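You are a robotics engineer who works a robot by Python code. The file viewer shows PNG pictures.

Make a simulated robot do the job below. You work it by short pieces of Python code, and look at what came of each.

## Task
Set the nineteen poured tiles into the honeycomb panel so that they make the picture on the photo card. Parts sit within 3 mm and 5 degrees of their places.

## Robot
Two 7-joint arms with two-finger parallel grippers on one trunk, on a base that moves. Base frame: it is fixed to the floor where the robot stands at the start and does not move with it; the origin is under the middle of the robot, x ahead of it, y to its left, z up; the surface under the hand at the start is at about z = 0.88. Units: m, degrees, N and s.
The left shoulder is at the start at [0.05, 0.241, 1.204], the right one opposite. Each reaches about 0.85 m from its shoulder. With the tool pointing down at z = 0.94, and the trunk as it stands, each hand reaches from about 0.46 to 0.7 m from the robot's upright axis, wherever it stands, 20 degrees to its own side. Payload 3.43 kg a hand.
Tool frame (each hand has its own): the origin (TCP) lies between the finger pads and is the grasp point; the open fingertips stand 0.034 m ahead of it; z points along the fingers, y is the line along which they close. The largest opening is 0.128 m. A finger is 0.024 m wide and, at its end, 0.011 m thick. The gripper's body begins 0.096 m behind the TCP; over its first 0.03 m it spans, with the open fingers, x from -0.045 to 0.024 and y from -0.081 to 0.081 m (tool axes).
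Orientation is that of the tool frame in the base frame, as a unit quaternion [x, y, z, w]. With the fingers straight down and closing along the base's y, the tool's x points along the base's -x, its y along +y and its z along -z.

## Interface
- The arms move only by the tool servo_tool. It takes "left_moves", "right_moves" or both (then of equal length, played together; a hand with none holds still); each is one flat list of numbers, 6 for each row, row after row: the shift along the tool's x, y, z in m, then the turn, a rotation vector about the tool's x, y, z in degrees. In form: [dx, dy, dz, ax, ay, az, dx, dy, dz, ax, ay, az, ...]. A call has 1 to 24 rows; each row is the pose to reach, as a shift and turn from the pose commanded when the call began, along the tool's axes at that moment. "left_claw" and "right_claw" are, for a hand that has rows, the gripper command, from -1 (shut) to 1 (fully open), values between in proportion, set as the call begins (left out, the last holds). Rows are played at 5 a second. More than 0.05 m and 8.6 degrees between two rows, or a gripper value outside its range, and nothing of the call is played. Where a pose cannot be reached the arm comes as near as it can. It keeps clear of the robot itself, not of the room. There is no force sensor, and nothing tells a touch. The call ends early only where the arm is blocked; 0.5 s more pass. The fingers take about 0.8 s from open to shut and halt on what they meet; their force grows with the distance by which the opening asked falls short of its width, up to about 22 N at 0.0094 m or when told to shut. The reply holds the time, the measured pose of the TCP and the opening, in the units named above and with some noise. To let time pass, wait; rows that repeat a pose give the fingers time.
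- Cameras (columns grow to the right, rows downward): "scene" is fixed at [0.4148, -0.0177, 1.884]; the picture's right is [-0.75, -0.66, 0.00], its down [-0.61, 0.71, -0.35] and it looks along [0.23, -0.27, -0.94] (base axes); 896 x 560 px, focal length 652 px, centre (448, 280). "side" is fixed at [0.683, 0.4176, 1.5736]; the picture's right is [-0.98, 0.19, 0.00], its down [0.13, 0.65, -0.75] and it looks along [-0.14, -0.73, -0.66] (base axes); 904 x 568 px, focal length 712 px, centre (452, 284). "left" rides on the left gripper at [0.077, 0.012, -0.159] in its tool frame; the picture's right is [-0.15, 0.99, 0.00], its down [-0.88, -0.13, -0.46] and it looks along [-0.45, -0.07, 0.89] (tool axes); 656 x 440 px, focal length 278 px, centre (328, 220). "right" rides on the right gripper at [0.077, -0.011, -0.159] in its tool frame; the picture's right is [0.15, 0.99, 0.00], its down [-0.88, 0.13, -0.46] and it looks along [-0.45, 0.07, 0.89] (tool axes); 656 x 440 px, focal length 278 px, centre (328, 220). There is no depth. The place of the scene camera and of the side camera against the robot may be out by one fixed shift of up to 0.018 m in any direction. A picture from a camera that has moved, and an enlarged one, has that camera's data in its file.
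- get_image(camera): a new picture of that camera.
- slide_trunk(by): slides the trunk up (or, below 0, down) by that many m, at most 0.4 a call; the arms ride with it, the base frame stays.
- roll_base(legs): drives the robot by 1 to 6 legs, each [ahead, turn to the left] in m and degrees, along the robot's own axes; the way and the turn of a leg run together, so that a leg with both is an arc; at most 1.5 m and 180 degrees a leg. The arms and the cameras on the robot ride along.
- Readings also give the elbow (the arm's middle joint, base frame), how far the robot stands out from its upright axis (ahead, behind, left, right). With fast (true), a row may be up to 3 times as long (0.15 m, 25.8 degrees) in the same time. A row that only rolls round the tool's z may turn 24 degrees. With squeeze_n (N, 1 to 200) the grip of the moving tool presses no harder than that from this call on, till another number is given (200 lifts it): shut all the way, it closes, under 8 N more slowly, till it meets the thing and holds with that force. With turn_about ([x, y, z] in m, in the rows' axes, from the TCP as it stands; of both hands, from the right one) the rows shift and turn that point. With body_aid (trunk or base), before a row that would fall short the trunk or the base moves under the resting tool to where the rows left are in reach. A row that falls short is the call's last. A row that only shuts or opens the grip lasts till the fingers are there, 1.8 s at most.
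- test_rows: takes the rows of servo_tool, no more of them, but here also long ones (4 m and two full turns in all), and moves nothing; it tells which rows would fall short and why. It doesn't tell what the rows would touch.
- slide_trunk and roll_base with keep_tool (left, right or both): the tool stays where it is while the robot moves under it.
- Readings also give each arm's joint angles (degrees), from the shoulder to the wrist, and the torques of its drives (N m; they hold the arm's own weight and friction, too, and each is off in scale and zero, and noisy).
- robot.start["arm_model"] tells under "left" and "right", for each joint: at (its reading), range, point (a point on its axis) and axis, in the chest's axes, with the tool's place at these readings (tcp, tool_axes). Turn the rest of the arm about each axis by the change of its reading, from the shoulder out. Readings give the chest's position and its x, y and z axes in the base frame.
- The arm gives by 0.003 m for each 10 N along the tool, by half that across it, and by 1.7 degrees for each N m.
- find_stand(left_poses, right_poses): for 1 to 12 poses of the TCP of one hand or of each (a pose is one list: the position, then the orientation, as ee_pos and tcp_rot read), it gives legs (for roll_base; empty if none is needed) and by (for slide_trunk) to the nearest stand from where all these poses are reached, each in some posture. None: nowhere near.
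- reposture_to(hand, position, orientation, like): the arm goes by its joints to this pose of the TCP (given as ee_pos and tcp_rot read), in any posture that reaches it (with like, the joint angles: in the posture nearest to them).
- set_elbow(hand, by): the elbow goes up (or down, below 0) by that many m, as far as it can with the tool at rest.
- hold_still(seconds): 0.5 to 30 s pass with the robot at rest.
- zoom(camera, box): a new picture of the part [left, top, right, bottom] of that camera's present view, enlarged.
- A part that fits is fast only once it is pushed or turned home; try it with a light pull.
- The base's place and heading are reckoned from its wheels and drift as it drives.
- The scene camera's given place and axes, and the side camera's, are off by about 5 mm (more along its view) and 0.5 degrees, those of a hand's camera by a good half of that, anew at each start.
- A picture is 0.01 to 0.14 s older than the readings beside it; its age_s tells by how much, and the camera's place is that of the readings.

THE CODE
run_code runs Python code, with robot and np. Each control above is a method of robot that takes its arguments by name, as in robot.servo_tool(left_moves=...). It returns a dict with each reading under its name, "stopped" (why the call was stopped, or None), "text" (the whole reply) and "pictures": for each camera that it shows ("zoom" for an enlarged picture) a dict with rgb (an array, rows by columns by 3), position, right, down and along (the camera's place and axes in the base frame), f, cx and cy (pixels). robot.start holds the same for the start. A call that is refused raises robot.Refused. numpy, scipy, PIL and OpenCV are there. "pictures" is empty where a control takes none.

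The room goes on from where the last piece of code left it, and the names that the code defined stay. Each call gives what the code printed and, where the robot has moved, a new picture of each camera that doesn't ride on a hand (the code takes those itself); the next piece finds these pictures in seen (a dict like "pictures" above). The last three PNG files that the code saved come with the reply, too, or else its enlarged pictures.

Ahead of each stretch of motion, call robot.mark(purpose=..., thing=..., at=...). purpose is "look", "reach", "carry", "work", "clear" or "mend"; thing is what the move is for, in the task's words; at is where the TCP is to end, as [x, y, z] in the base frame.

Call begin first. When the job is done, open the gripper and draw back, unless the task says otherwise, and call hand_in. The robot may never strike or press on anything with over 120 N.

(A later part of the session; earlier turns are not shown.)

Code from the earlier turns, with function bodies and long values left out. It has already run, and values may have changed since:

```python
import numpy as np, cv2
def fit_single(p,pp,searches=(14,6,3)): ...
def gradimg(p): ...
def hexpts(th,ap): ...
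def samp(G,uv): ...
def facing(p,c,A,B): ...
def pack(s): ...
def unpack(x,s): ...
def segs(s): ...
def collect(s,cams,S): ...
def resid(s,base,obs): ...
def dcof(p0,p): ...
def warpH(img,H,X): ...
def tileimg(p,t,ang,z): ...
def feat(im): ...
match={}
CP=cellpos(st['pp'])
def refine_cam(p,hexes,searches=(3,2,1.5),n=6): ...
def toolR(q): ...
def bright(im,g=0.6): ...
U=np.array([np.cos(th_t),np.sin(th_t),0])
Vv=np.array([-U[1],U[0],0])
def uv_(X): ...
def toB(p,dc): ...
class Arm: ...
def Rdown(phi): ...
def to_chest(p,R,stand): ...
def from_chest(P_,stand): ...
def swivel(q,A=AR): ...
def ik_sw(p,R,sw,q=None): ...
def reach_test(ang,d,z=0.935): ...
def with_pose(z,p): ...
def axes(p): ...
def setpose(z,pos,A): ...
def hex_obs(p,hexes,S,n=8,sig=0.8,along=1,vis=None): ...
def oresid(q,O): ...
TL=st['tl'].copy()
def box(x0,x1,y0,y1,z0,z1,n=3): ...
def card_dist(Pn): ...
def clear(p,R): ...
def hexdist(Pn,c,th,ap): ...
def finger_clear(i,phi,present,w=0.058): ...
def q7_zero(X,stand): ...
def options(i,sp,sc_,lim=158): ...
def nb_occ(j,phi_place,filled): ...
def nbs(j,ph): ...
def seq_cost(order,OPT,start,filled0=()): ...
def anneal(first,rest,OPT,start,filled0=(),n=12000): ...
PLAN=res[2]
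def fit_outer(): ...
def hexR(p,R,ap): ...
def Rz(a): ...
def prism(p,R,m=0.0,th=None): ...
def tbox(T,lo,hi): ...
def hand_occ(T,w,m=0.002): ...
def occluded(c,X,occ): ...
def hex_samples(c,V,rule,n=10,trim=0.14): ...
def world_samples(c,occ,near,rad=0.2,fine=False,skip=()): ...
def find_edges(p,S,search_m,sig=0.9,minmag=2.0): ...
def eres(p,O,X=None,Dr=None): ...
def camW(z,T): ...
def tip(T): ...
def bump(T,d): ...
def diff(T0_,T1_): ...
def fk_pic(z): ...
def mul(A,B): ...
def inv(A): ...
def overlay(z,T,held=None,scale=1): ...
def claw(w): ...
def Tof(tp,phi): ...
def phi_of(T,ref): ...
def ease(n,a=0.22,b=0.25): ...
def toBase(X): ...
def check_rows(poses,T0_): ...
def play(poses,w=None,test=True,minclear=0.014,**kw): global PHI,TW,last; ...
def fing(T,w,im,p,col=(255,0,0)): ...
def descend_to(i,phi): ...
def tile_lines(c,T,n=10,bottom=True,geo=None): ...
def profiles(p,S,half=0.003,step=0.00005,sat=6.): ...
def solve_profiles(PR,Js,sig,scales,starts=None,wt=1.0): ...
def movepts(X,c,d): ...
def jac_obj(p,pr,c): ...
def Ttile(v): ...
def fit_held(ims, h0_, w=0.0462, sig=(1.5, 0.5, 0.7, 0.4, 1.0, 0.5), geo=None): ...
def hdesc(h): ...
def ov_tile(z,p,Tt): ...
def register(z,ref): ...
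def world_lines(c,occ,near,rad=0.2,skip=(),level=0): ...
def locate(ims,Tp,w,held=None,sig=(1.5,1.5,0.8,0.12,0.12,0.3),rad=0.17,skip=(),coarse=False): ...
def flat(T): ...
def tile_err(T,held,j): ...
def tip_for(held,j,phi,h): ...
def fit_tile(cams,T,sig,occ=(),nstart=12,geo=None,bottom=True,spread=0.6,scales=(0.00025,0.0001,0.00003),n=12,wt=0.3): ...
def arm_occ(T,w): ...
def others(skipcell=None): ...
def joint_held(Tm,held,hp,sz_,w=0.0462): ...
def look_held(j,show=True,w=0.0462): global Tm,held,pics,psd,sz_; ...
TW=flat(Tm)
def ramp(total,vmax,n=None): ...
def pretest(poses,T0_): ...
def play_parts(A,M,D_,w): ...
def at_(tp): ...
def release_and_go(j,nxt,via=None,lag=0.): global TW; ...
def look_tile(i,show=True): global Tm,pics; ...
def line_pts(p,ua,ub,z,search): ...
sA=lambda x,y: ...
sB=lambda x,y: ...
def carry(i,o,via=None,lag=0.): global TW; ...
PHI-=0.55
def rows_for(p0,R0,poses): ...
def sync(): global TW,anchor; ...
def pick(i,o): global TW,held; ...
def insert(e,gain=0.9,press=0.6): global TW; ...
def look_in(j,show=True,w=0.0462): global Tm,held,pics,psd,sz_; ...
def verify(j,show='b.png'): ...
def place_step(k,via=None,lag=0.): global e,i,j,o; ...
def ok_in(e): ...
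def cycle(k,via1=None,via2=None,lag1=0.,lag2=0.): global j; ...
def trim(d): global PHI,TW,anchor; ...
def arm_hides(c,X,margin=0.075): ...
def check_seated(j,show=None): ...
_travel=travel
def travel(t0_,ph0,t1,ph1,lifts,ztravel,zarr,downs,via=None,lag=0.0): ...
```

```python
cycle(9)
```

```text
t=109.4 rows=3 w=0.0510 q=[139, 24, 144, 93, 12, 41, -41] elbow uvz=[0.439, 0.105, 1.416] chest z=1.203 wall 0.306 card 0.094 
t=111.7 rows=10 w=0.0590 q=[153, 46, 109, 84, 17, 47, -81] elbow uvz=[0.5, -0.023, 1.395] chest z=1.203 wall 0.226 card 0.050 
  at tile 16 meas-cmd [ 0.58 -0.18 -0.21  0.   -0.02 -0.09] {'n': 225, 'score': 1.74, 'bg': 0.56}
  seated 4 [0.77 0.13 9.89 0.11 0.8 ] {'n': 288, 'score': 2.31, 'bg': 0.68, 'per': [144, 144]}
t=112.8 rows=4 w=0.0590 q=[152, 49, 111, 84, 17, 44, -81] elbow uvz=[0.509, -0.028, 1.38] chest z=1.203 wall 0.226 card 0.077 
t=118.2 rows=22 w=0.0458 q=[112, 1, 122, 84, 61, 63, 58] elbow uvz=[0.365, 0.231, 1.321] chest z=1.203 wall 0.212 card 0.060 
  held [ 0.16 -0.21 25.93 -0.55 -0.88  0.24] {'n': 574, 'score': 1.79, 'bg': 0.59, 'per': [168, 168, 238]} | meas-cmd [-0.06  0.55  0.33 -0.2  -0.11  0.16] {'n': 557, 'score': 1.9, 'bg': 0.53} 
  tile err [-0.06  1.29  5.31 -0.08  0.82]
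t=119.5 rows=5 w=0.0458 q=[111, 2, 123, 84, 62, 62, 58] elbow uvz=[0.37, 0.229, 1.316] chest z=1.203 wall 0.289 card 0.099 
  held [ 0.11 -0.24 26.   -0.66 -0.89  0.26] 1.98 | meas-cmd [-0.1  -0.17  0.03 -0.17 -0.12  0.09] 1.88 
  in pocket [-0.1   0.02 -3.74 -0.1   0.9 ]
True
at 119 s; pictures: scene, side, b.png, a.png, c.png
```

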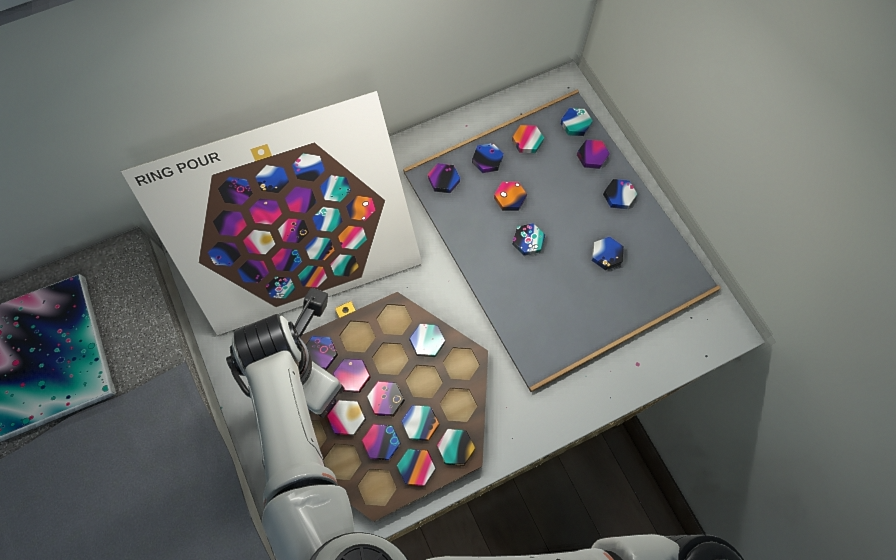

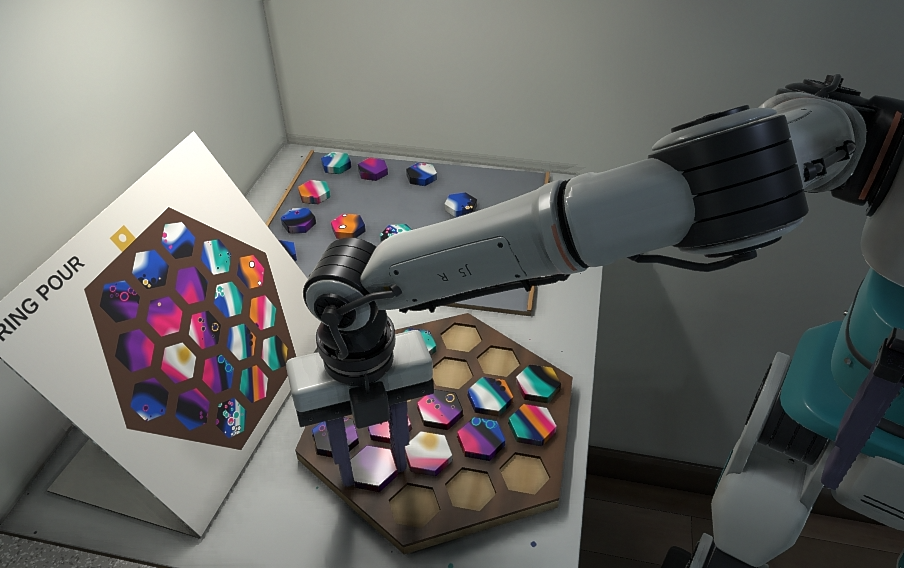

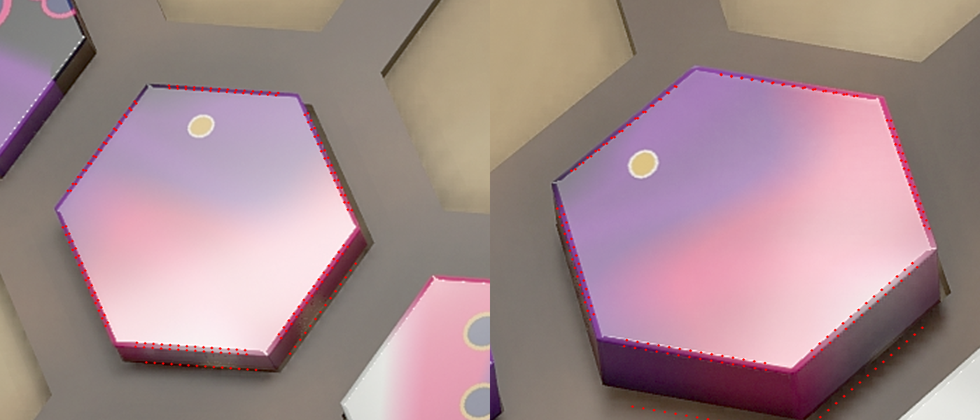

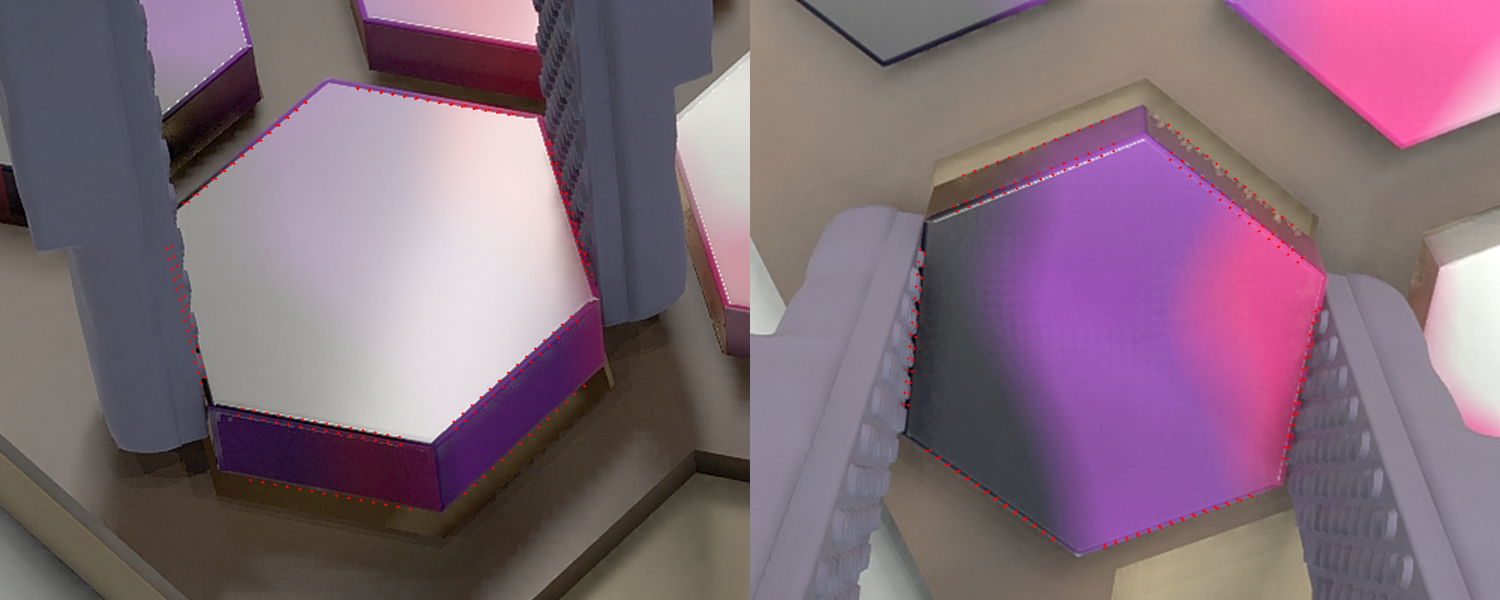

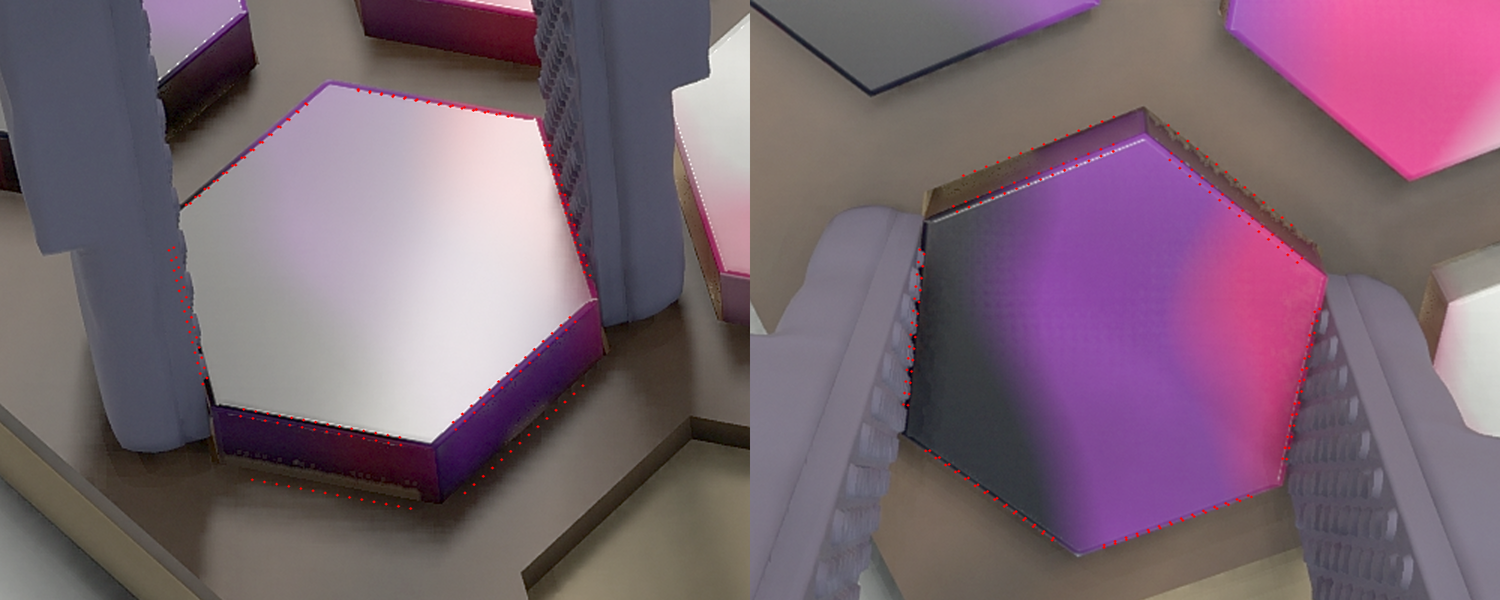

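```python
cycle(10)
```

```text
t=120.9 rows=3 w=0.0511 q=[113, 1, 121, 84, 61, 64, 58] elbow uvz=[0.365, 0.23, 1.323] chest z=1.203 wall 0.289 card 0.099 
t=124.3 rows=15 w=0.0593 q=[150, 54, 78, 88, 50, 56, -28] elbow uvz=[0.522, -0.054, 1.362] chest z=1.204 wall 0.094 card 0.097 
  at tile 7 meas-cmd [-0.63 -0.63 -0.06 -0.01 -0.06  0.12] {'n': 185, 'score': 1.87, 'bg': 0.59}
  seated 3 [ 0.02 -0.4   9.9   0.05  0.88] {'n': 288, 'score': 2.38, 'bg': 0.67, 'per': [144, 144]}
t=125.4 rows=4 w=0.0593 q=[150, 57, 81, 87, 50, 52, -28] elbow uvz=[0.523, -0.056, 1.348] chest z=1.204 wall 0.094 card 0.257 
t=129.6 rows=17 w=0.0460 q=[112, 14, 118, 82, 61, 63, 46] elbow uvz=[0.426, 0.196, 1.32] chest z=1.204 wall 0.094 card 0.044 
  held [-0.03 -0.2  25.32 -0.   -0.74 -0.23] {'n': 551, 'score': 1.75, 'bg': 0.55, 'per': [168, 168, 215]} | meas-cmd [ 0.58 -0.57 -0.89 -0.06  0.01  0.04] {'n': 513, 'score': 1.91, 'bg': 0.57} 
  tile err [0.67 0.35 4.69 0.27 0.68]
t=131.0 rows=5 w=0.0460 q=[112, 14, 118, 82, 62, 62, 46] elbow uvz=[0.427, 0.199, 1.317] chest z=1.204 wall 0.235 card 0.039 
  held [-0.19 -0.21 25.59  0.07  1.14 -0.24] 1.88 | meas-cmd [-0.14  0.82  0.75 -0.07  0.01  0.23] 1.93 
  in pocket [-0.02  0.55 -3.21  0.28  1.21]
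True
at 131 s; pictures: scene, side, b.png, a.png, c.png
```

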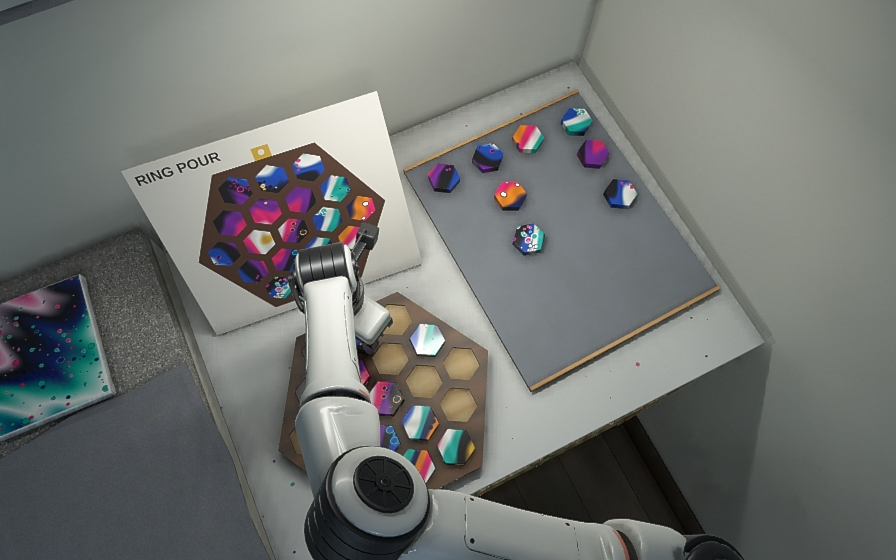

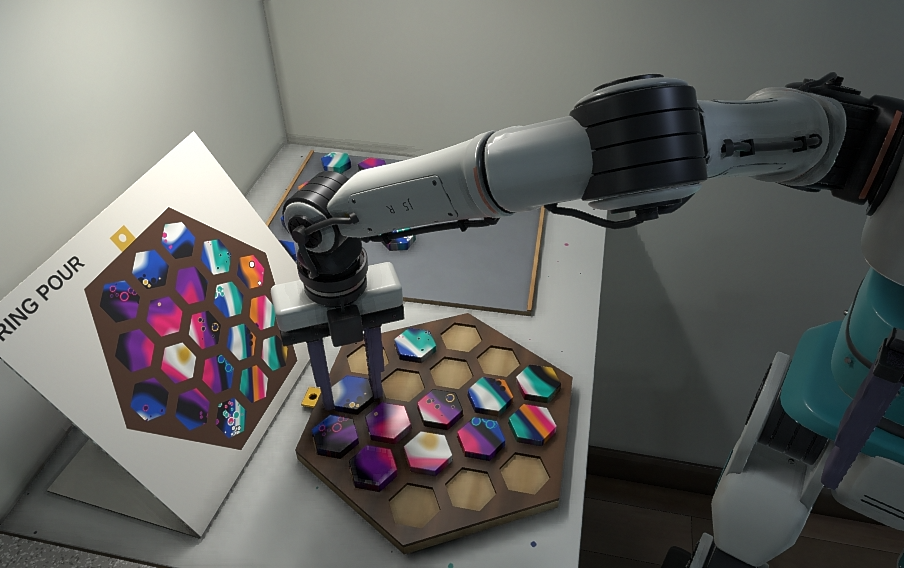

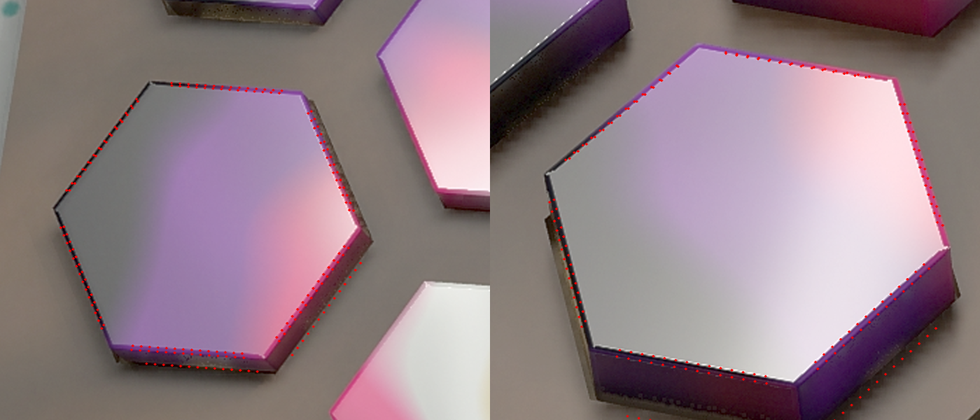

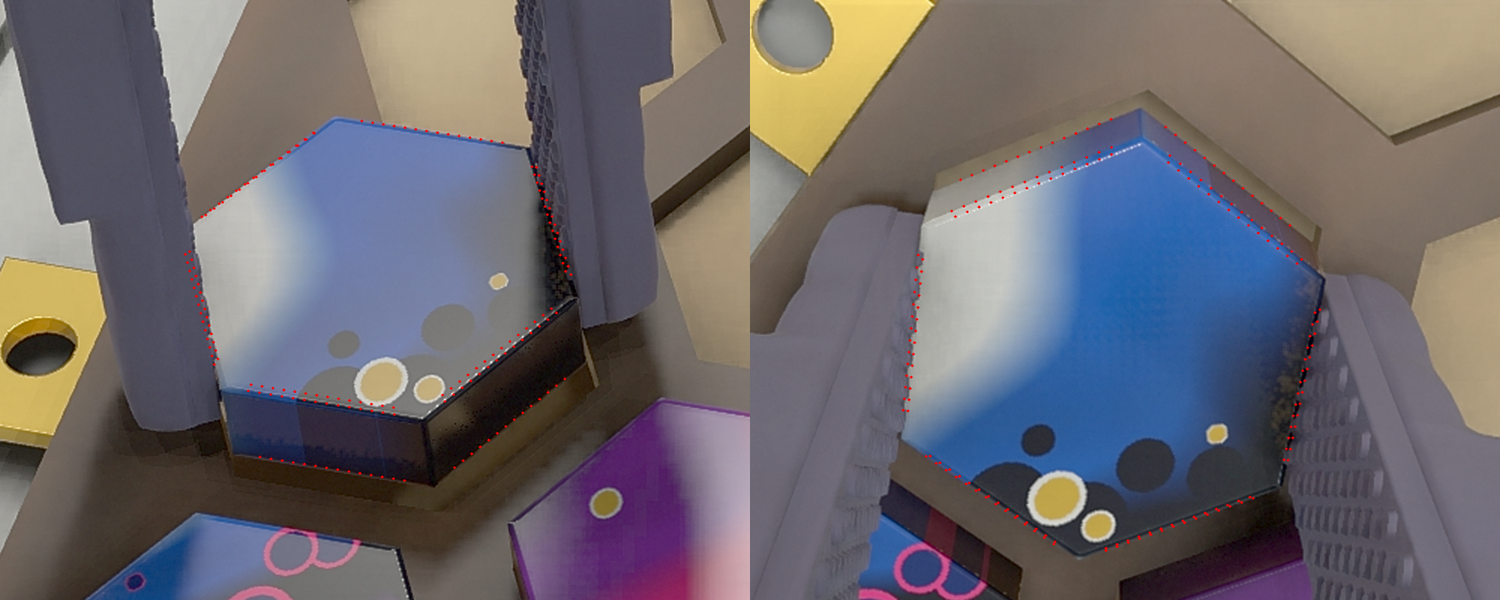

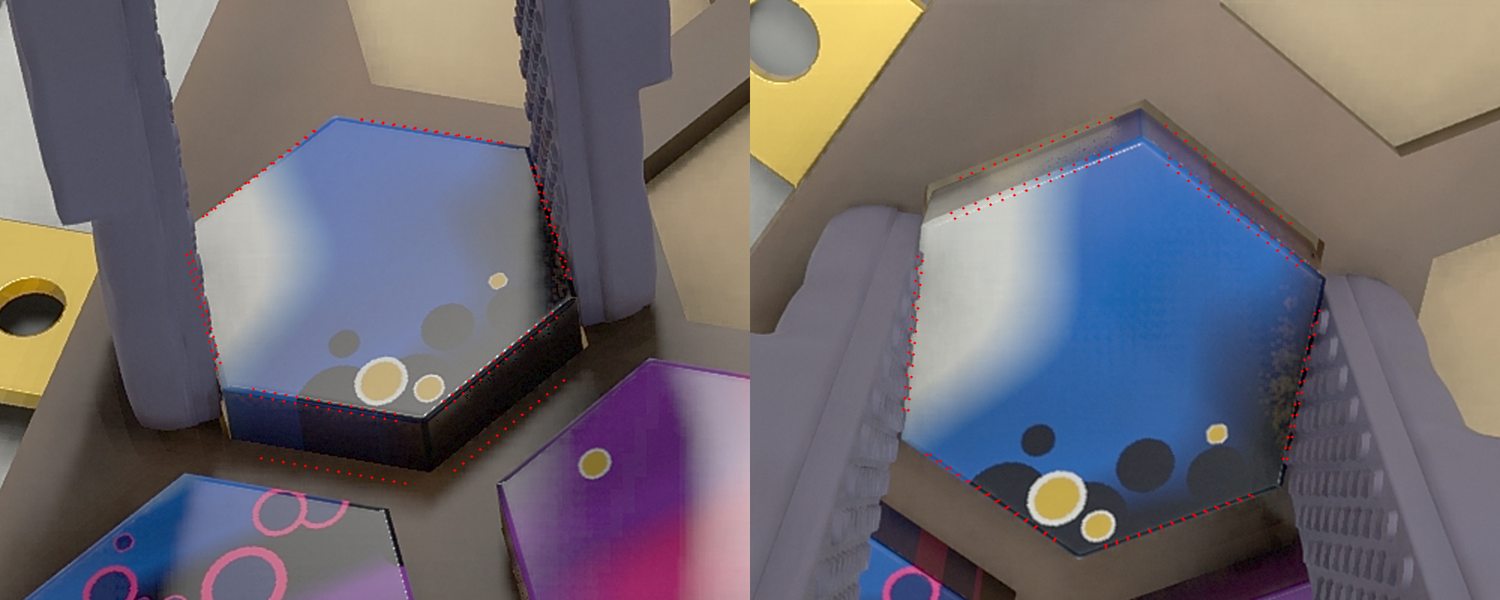

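```python
cycle(11)
```

```text
bent path (0.08, 0, 0) 0.004
t=132.3 rows=3 w=0.0509 q=[113, 13, 116, 83, 60, 64, 46] elbow uvz=[0.419, 0.198, 1.324] chest z=1.204 wall 0.235 card 0.039 
t=135.0 rows=11 w=0.0587 q=[121, 64, 101, 45, 52, 74, 24] elbow uvz=[0.549, -0.037, 1.272] chest z=1.204 wall 0.117 card 0.044 
  at tile 10 meas-cmd [-0.51  0.48  0.31 -0.04  0.02 -0.06] {'n': 284, 'score': 1.92, 'bg': 0.62}
  seated 1 [ 0.01  0.67 10.21  0.21  1.06] {'n': 288, 'score': 2.31, 'bg': 0.67, 'per': [144, 144]}
t=136.0 rows=4 w=0.0587 q=[117, 66, 107, 43, 50, 71, 25] elbow uvz=[0.552, -0.039, 1.262] chest z=1.204 wall 0.117 card 0.116 
t=141.3 rows=22 w=0.0458 q=[109, 6, 105, 118, 80, 66, 130] elbow uvz=[0.396, 0.221, 1.311] chest z=1.205 wall 0.117 card 0.088 
  held [ 0.22 -0.26 26.42  0.62 -0.15  0.09] {'n': 466, 'score': 1.57, 'bg': 0.6, 'per': [168, 168, 130]} | meas-cmd [-0.06  0.81  0.52 -0.1   0.09  0.35] {'n': 499, 'score': 1.74, 'bg': 0.57} 
  tile err [0.24 0.21 5.01 0.25 0.76]
t=142.6 rows=5 w=0.0458 q=[108, 7, 107, 118, 81, 65, 130] elbow uvz=[0.397, 0.224, 1.306] chest z=1.205 wall 0.369 card 0.156 
  held [ 0.21 -0.23 26.51  0.86 -0.34  0.13] 1.57 | meas-cmd [ 0.59 -0.17  0.23 -0.09  0.1   0.03] 1.78 
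  in pocket [ 0.66 -0.19 -3.57 -0.28  1.02]
True
at 143 s; pictures: scene, side, b.png, a.png, c.png
```

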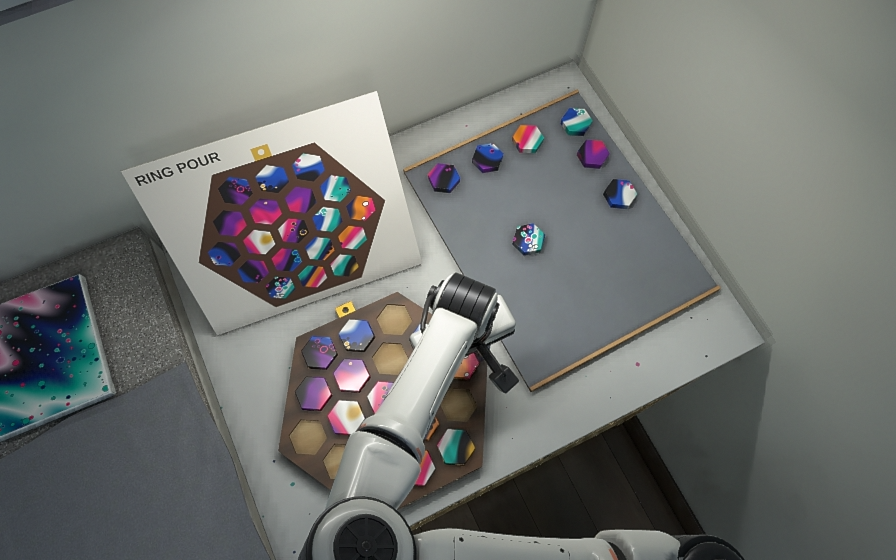

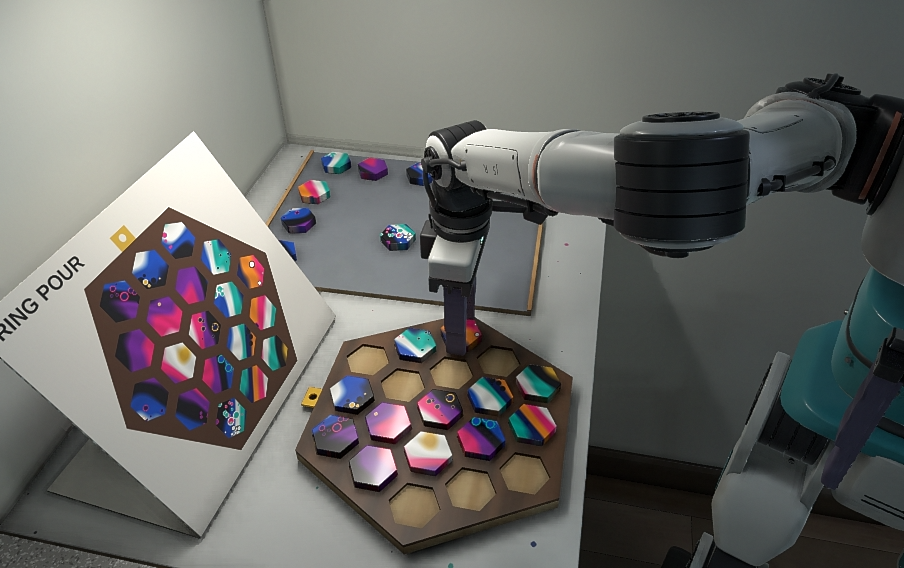

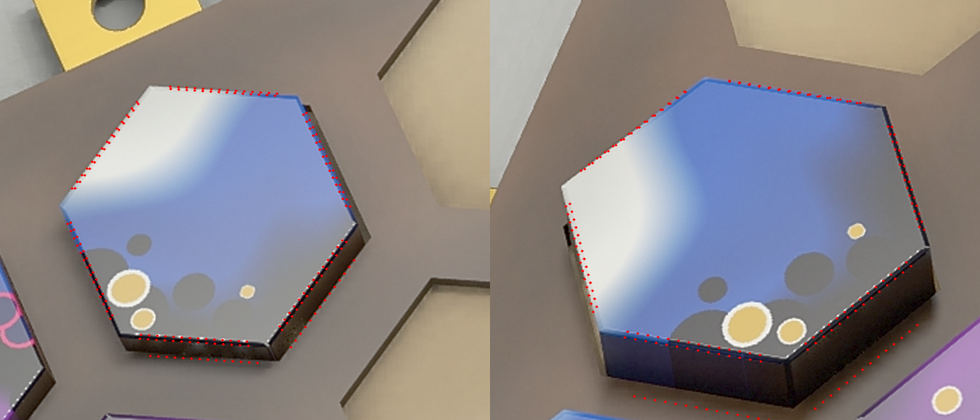

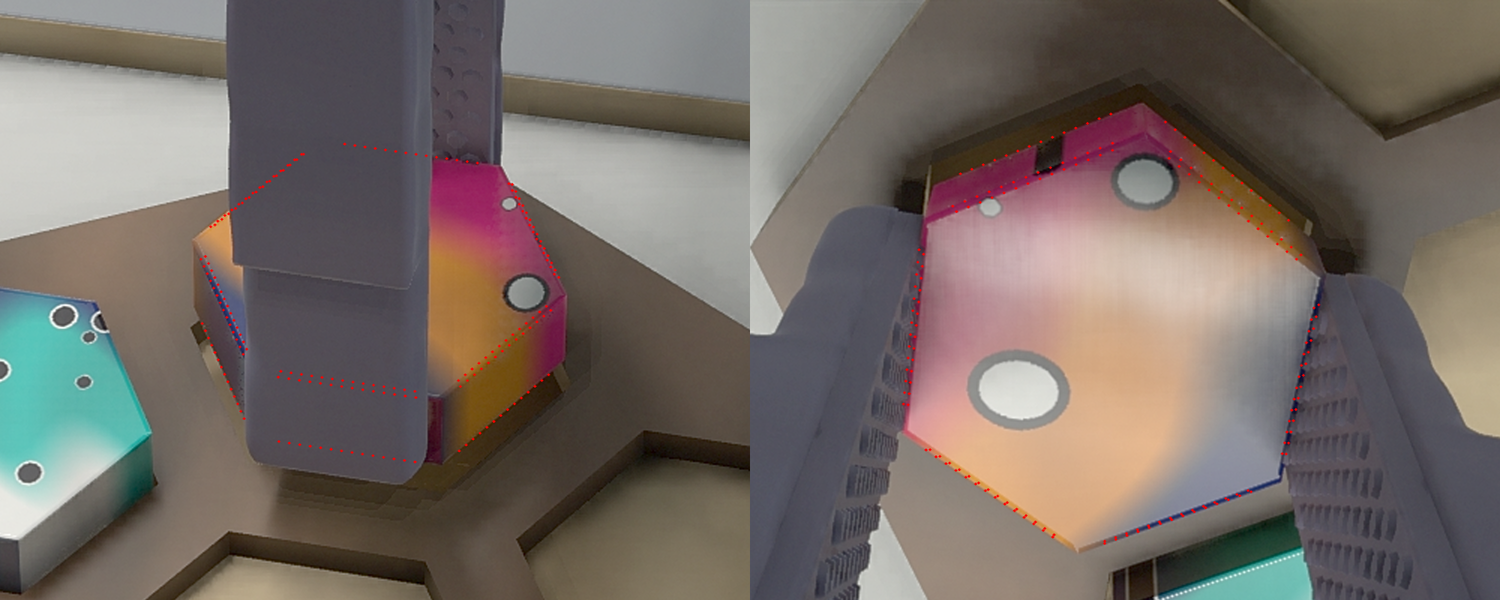

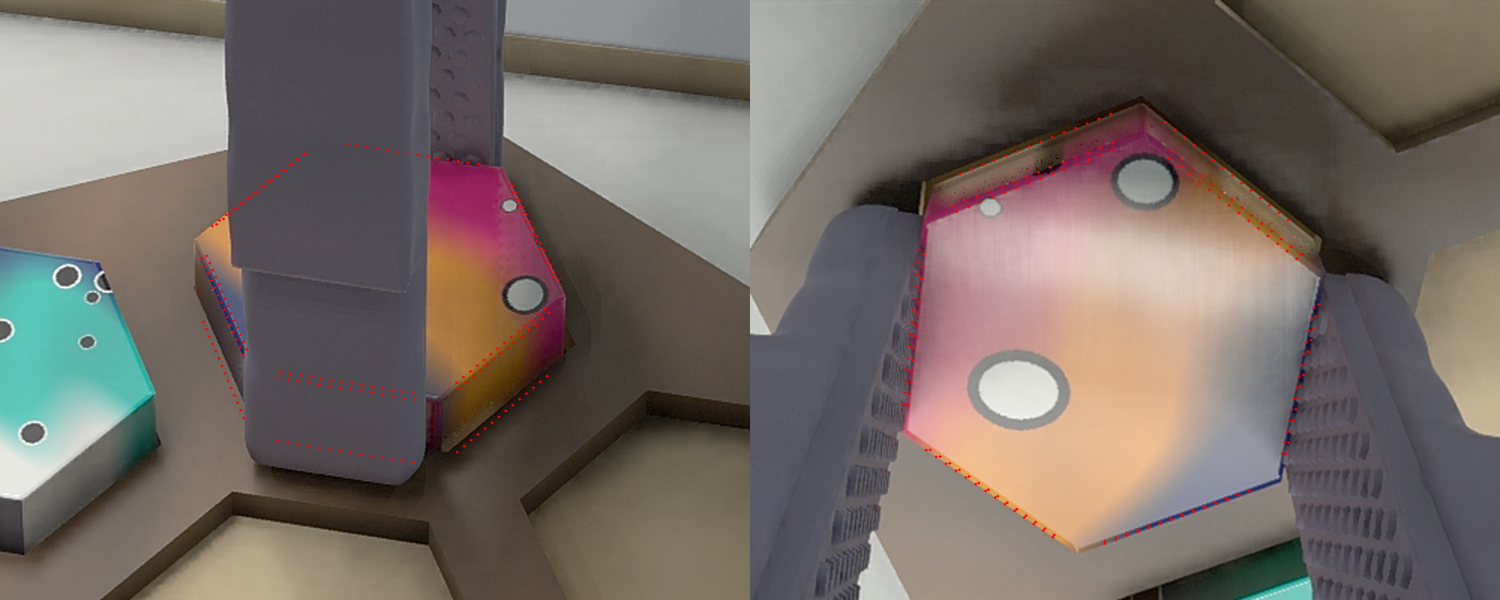

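```python
cycle(12)
```

```text
t=144.1 rows=3 w=0.0512 q=[110, 6, 104, 118, 79, 67, 131] elbow uvz=[0.389, 0.222, 1.314] chest z=1.205 wall 0.369 card 0.156 
t=146.9 rows=12 w=0.0587 q=[121, 80, 77, 46, 74, 82, 128] elbow uvz=[0.547, -0.112, 1.238] chest z=1.203 wall 0.030 card 0.137 
  at tile 2 meas-cmd [-0.17 -0.33 -0.7  -0.    0.01 -0.03] {'n': 171, 'score': 1.83, 'bg': 0.58}
  seated 11 [ 0.8   0.15 10.58 -0.24  0.51] {'n': 276, 'score': 2.09, 'bg': 0.71, 'per': [144, 132]}
t=148.2 rows=4 w=0.0587 q=[121, 80, 82, 45, 70, 78, 128] elbow uvz=[0.544, -0.118, 1.236] chest z=1.203 wall 0.030 card 0.289 
t=153.4 rows=22 w=0.0461 q=[114, 18, 114, 88, 62, 62, 36] elbow uvz=[0.442, 0.181, 1.325] chest z=1.204 wall 0.030 card 0.040 
  held [ 0.58 -0.34 25.36  0.48  0.45  0.05] {'n': 547, 'score': 1.47, 'bg': 0.5, 'per': [168, 168, 211]} | meas-cmd [-0.13  0.54 -0.39 -0.15  0.17 -0.08] {'n': 318, 'score': 1.68, 'bg': 0.56} 
  tile err [ 0.3   0.59  5.15 -0.13  0.65]
t=154.5 rows=5 w=0.0461 q=[114, 18, 115, 88, 63, 61, 36] elbow uvz=[0.447, 0.18, 1.324] chest z=1.204 wall 0.236 card 0.036 
  held [ 0.66 -0.48 25.29 -0.02  1.14 -0.01] 1.82 | meas-cmd [ 0.07  0.57  0.38 -0.12  0.13  0.36] 1.63 
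  in pocket [ 0.17  0.39 -3.25  0.46  1.25]
True
at 155 s; pictures: scene, side, b.png, a.png, c.png
```

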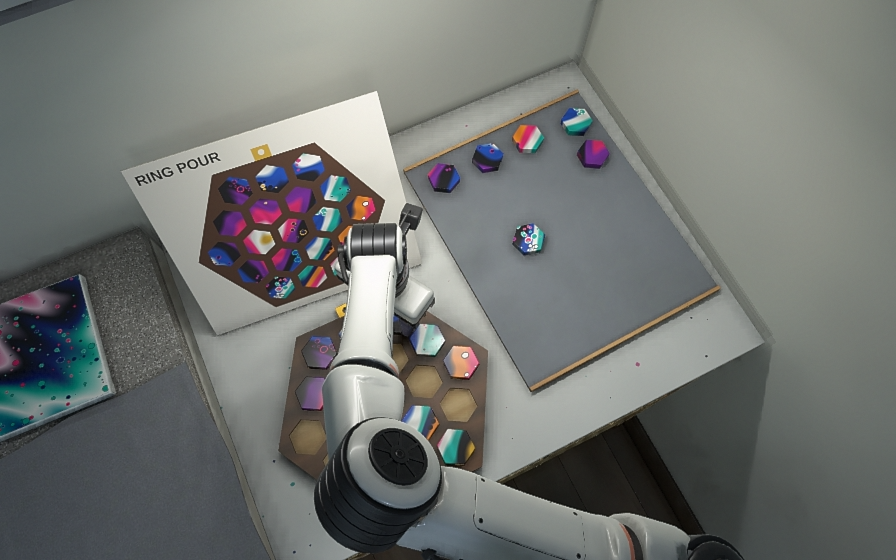

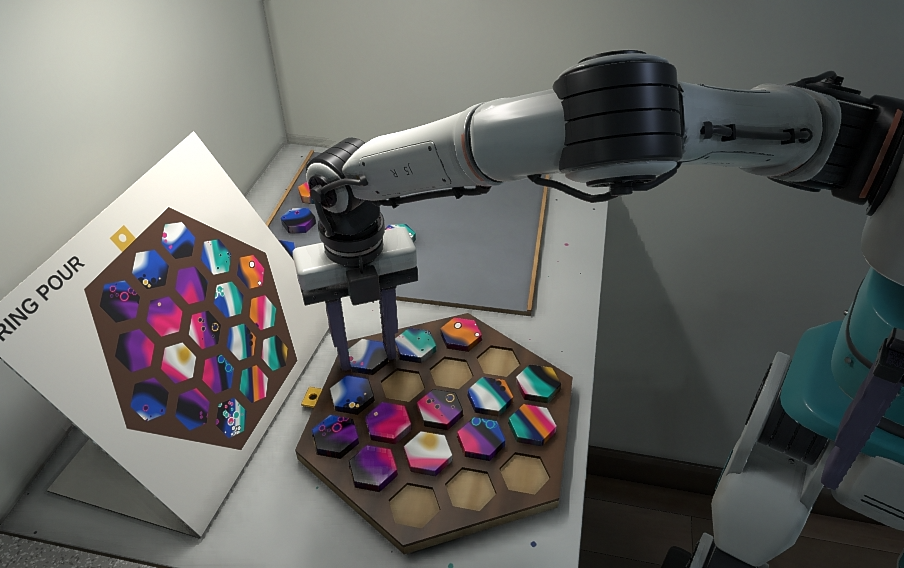

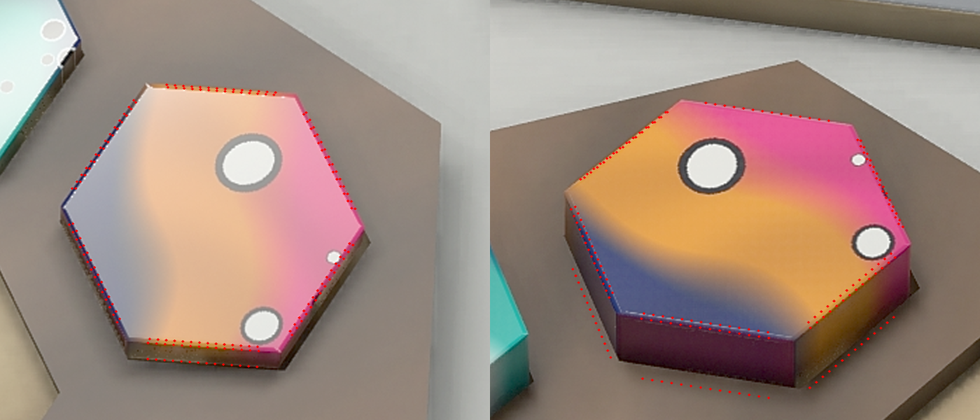

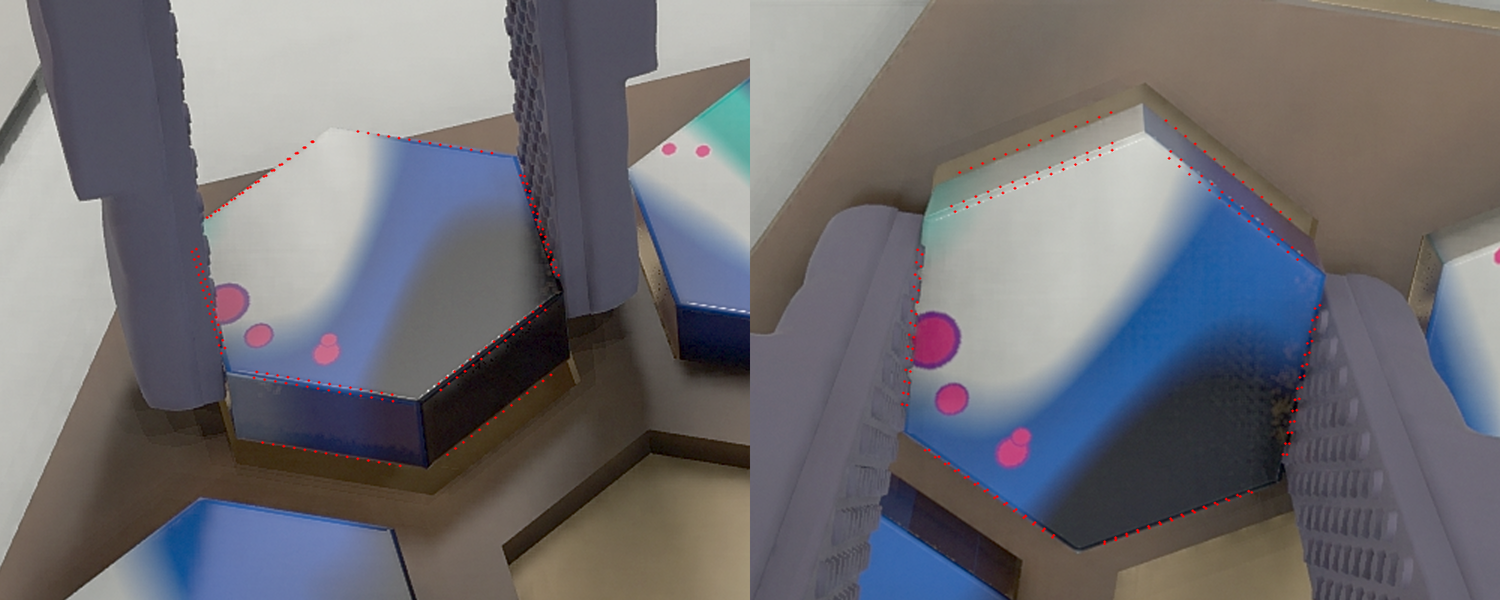

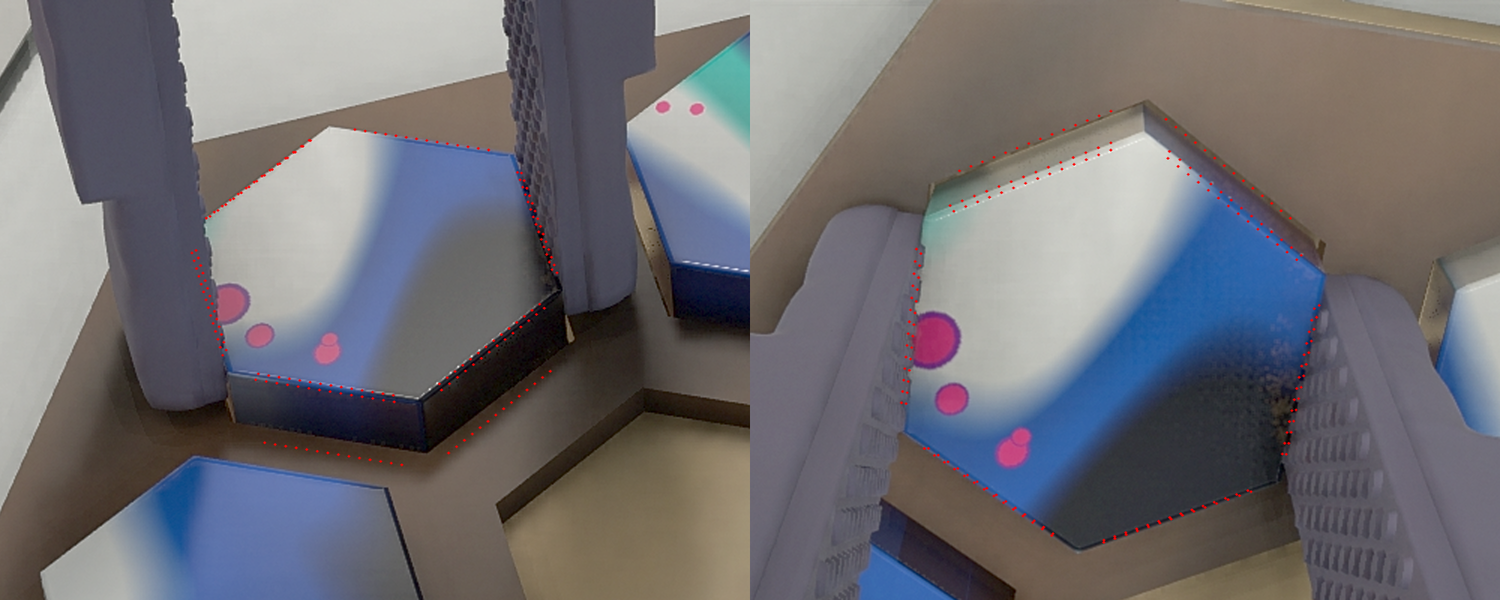

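```python
def lookahead(steps,T0_=None,xf=None):
    "steps: list of (xy, tip z, phi); returns the reach test's text"
    T0_=T0_ or TW;ps=[];prev=np.r_[tip(T0_),PHI]
    for s in steps:
        s=np.array(s,float);n=max(1,int(np.ceil(max(np.linalg.norm(s[:3]-prev[:3])/0.16,abs(s[3]-prev[3])/60))))
        for a in np.linspace(0,1,n+1)[1:]:
            v=prev+a*(s-prev);ps.append(Tof(v[:3],v[3]))
        prev=s
    assert len(ps)<=24,len(ps)
    return robot.test_rows(right_moves=rows_for(*T0_,ps))['text']
def steps_for(i,o):
    j=match[i]['cell'];return [[*TL[i,:2],0.955,o[0]],[*TL[i,:2],0.906,o[0]],[*TL[i,:2],0.955,o[0]],[*CP[j],0.955,o[1]],[*CP[j],0.913,o[1]],[*CP[j],0.955,o[1]]]
t=lookahead([[*tip(TW)[:2],0.955,PHI]]+steps_for(*PLAN[13]));print(t)
if 'every row' in t: cycle(13)
```

```text
every row is in reach
t=156.0 rows=3 w=0.0508 q=[115, 17, 113, 88, 62, 62, 36] elbow uvz=[0.439, 0.18, 1.333] chest z=1.204 wall 0.236 card 0.036 
t=158.1 rows=9 w=0.0588 q=[130, 49, 96, 78, 53, 62, -2] elbow uvz=[0.528, 0.017, 1.331] chest z=1.202 wall 0.186 card 0.042 
  at tile 11 meas-cmd [ 0.6  -1.3   0.1  -0.   -0.   -0.01] {'n': 144, 'score': 1.87, 'bg': 0.68}
  seated 2 [ 0.03  0.29 10.2   0.42  1.03] {'n': 276, 'score': 2.27, 'bg': 0.64, 'per': [144, 132]}
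t=159.1 rows=4 w=0.0588 q=[128, 51, 100, 78, 54, 59, -3] elbow uvz=[0.535, 0.013, 1.324] chest z=1.202 wall 0.186 card 0.130 
t=163.8 rows=17 w=0.0456 q=[132, -14, 141, 120, 61, 42, 55] elbow uvz=[0.27, 0.21, 1.406] chest z=1.203 wall 0.186 card 0.104 
  held [-0.21 -0.11 26.09 -0.2   0.46  0.33] {'n': 528, 'score': 1.77, 'bg': 0.65, 'per': [168, 168, 192]} | meas-cmd [ 0.26  0.66 -0.09 -0.    0.08  0.24] {'n': 477, 'score': 1.85, 'bg': 0.58} 
  tile err [ 0.21  1.46  4.72 -0.09  0.53]
t=165.1 rows=5 w=0.0456 q=[131, -13, 141, 120, 62, 41, 54] elbow uvz=[0.276, 0.21, 1.404] chest z=1.203 wall 0.451 card 0.257 
  held [-0.21 -0.12 26.06 -0.19  0.51  0.37] 1.77 | meas-cmd [ 0.68  0.41  0.4  -0.01  0.09  0.13] 1.86 
  in pocket [ 0.72  0.55 -3.27 -0.17  0.59]
True
at 165 s; pictures: scene, side, b.png, a.png, c.png
```

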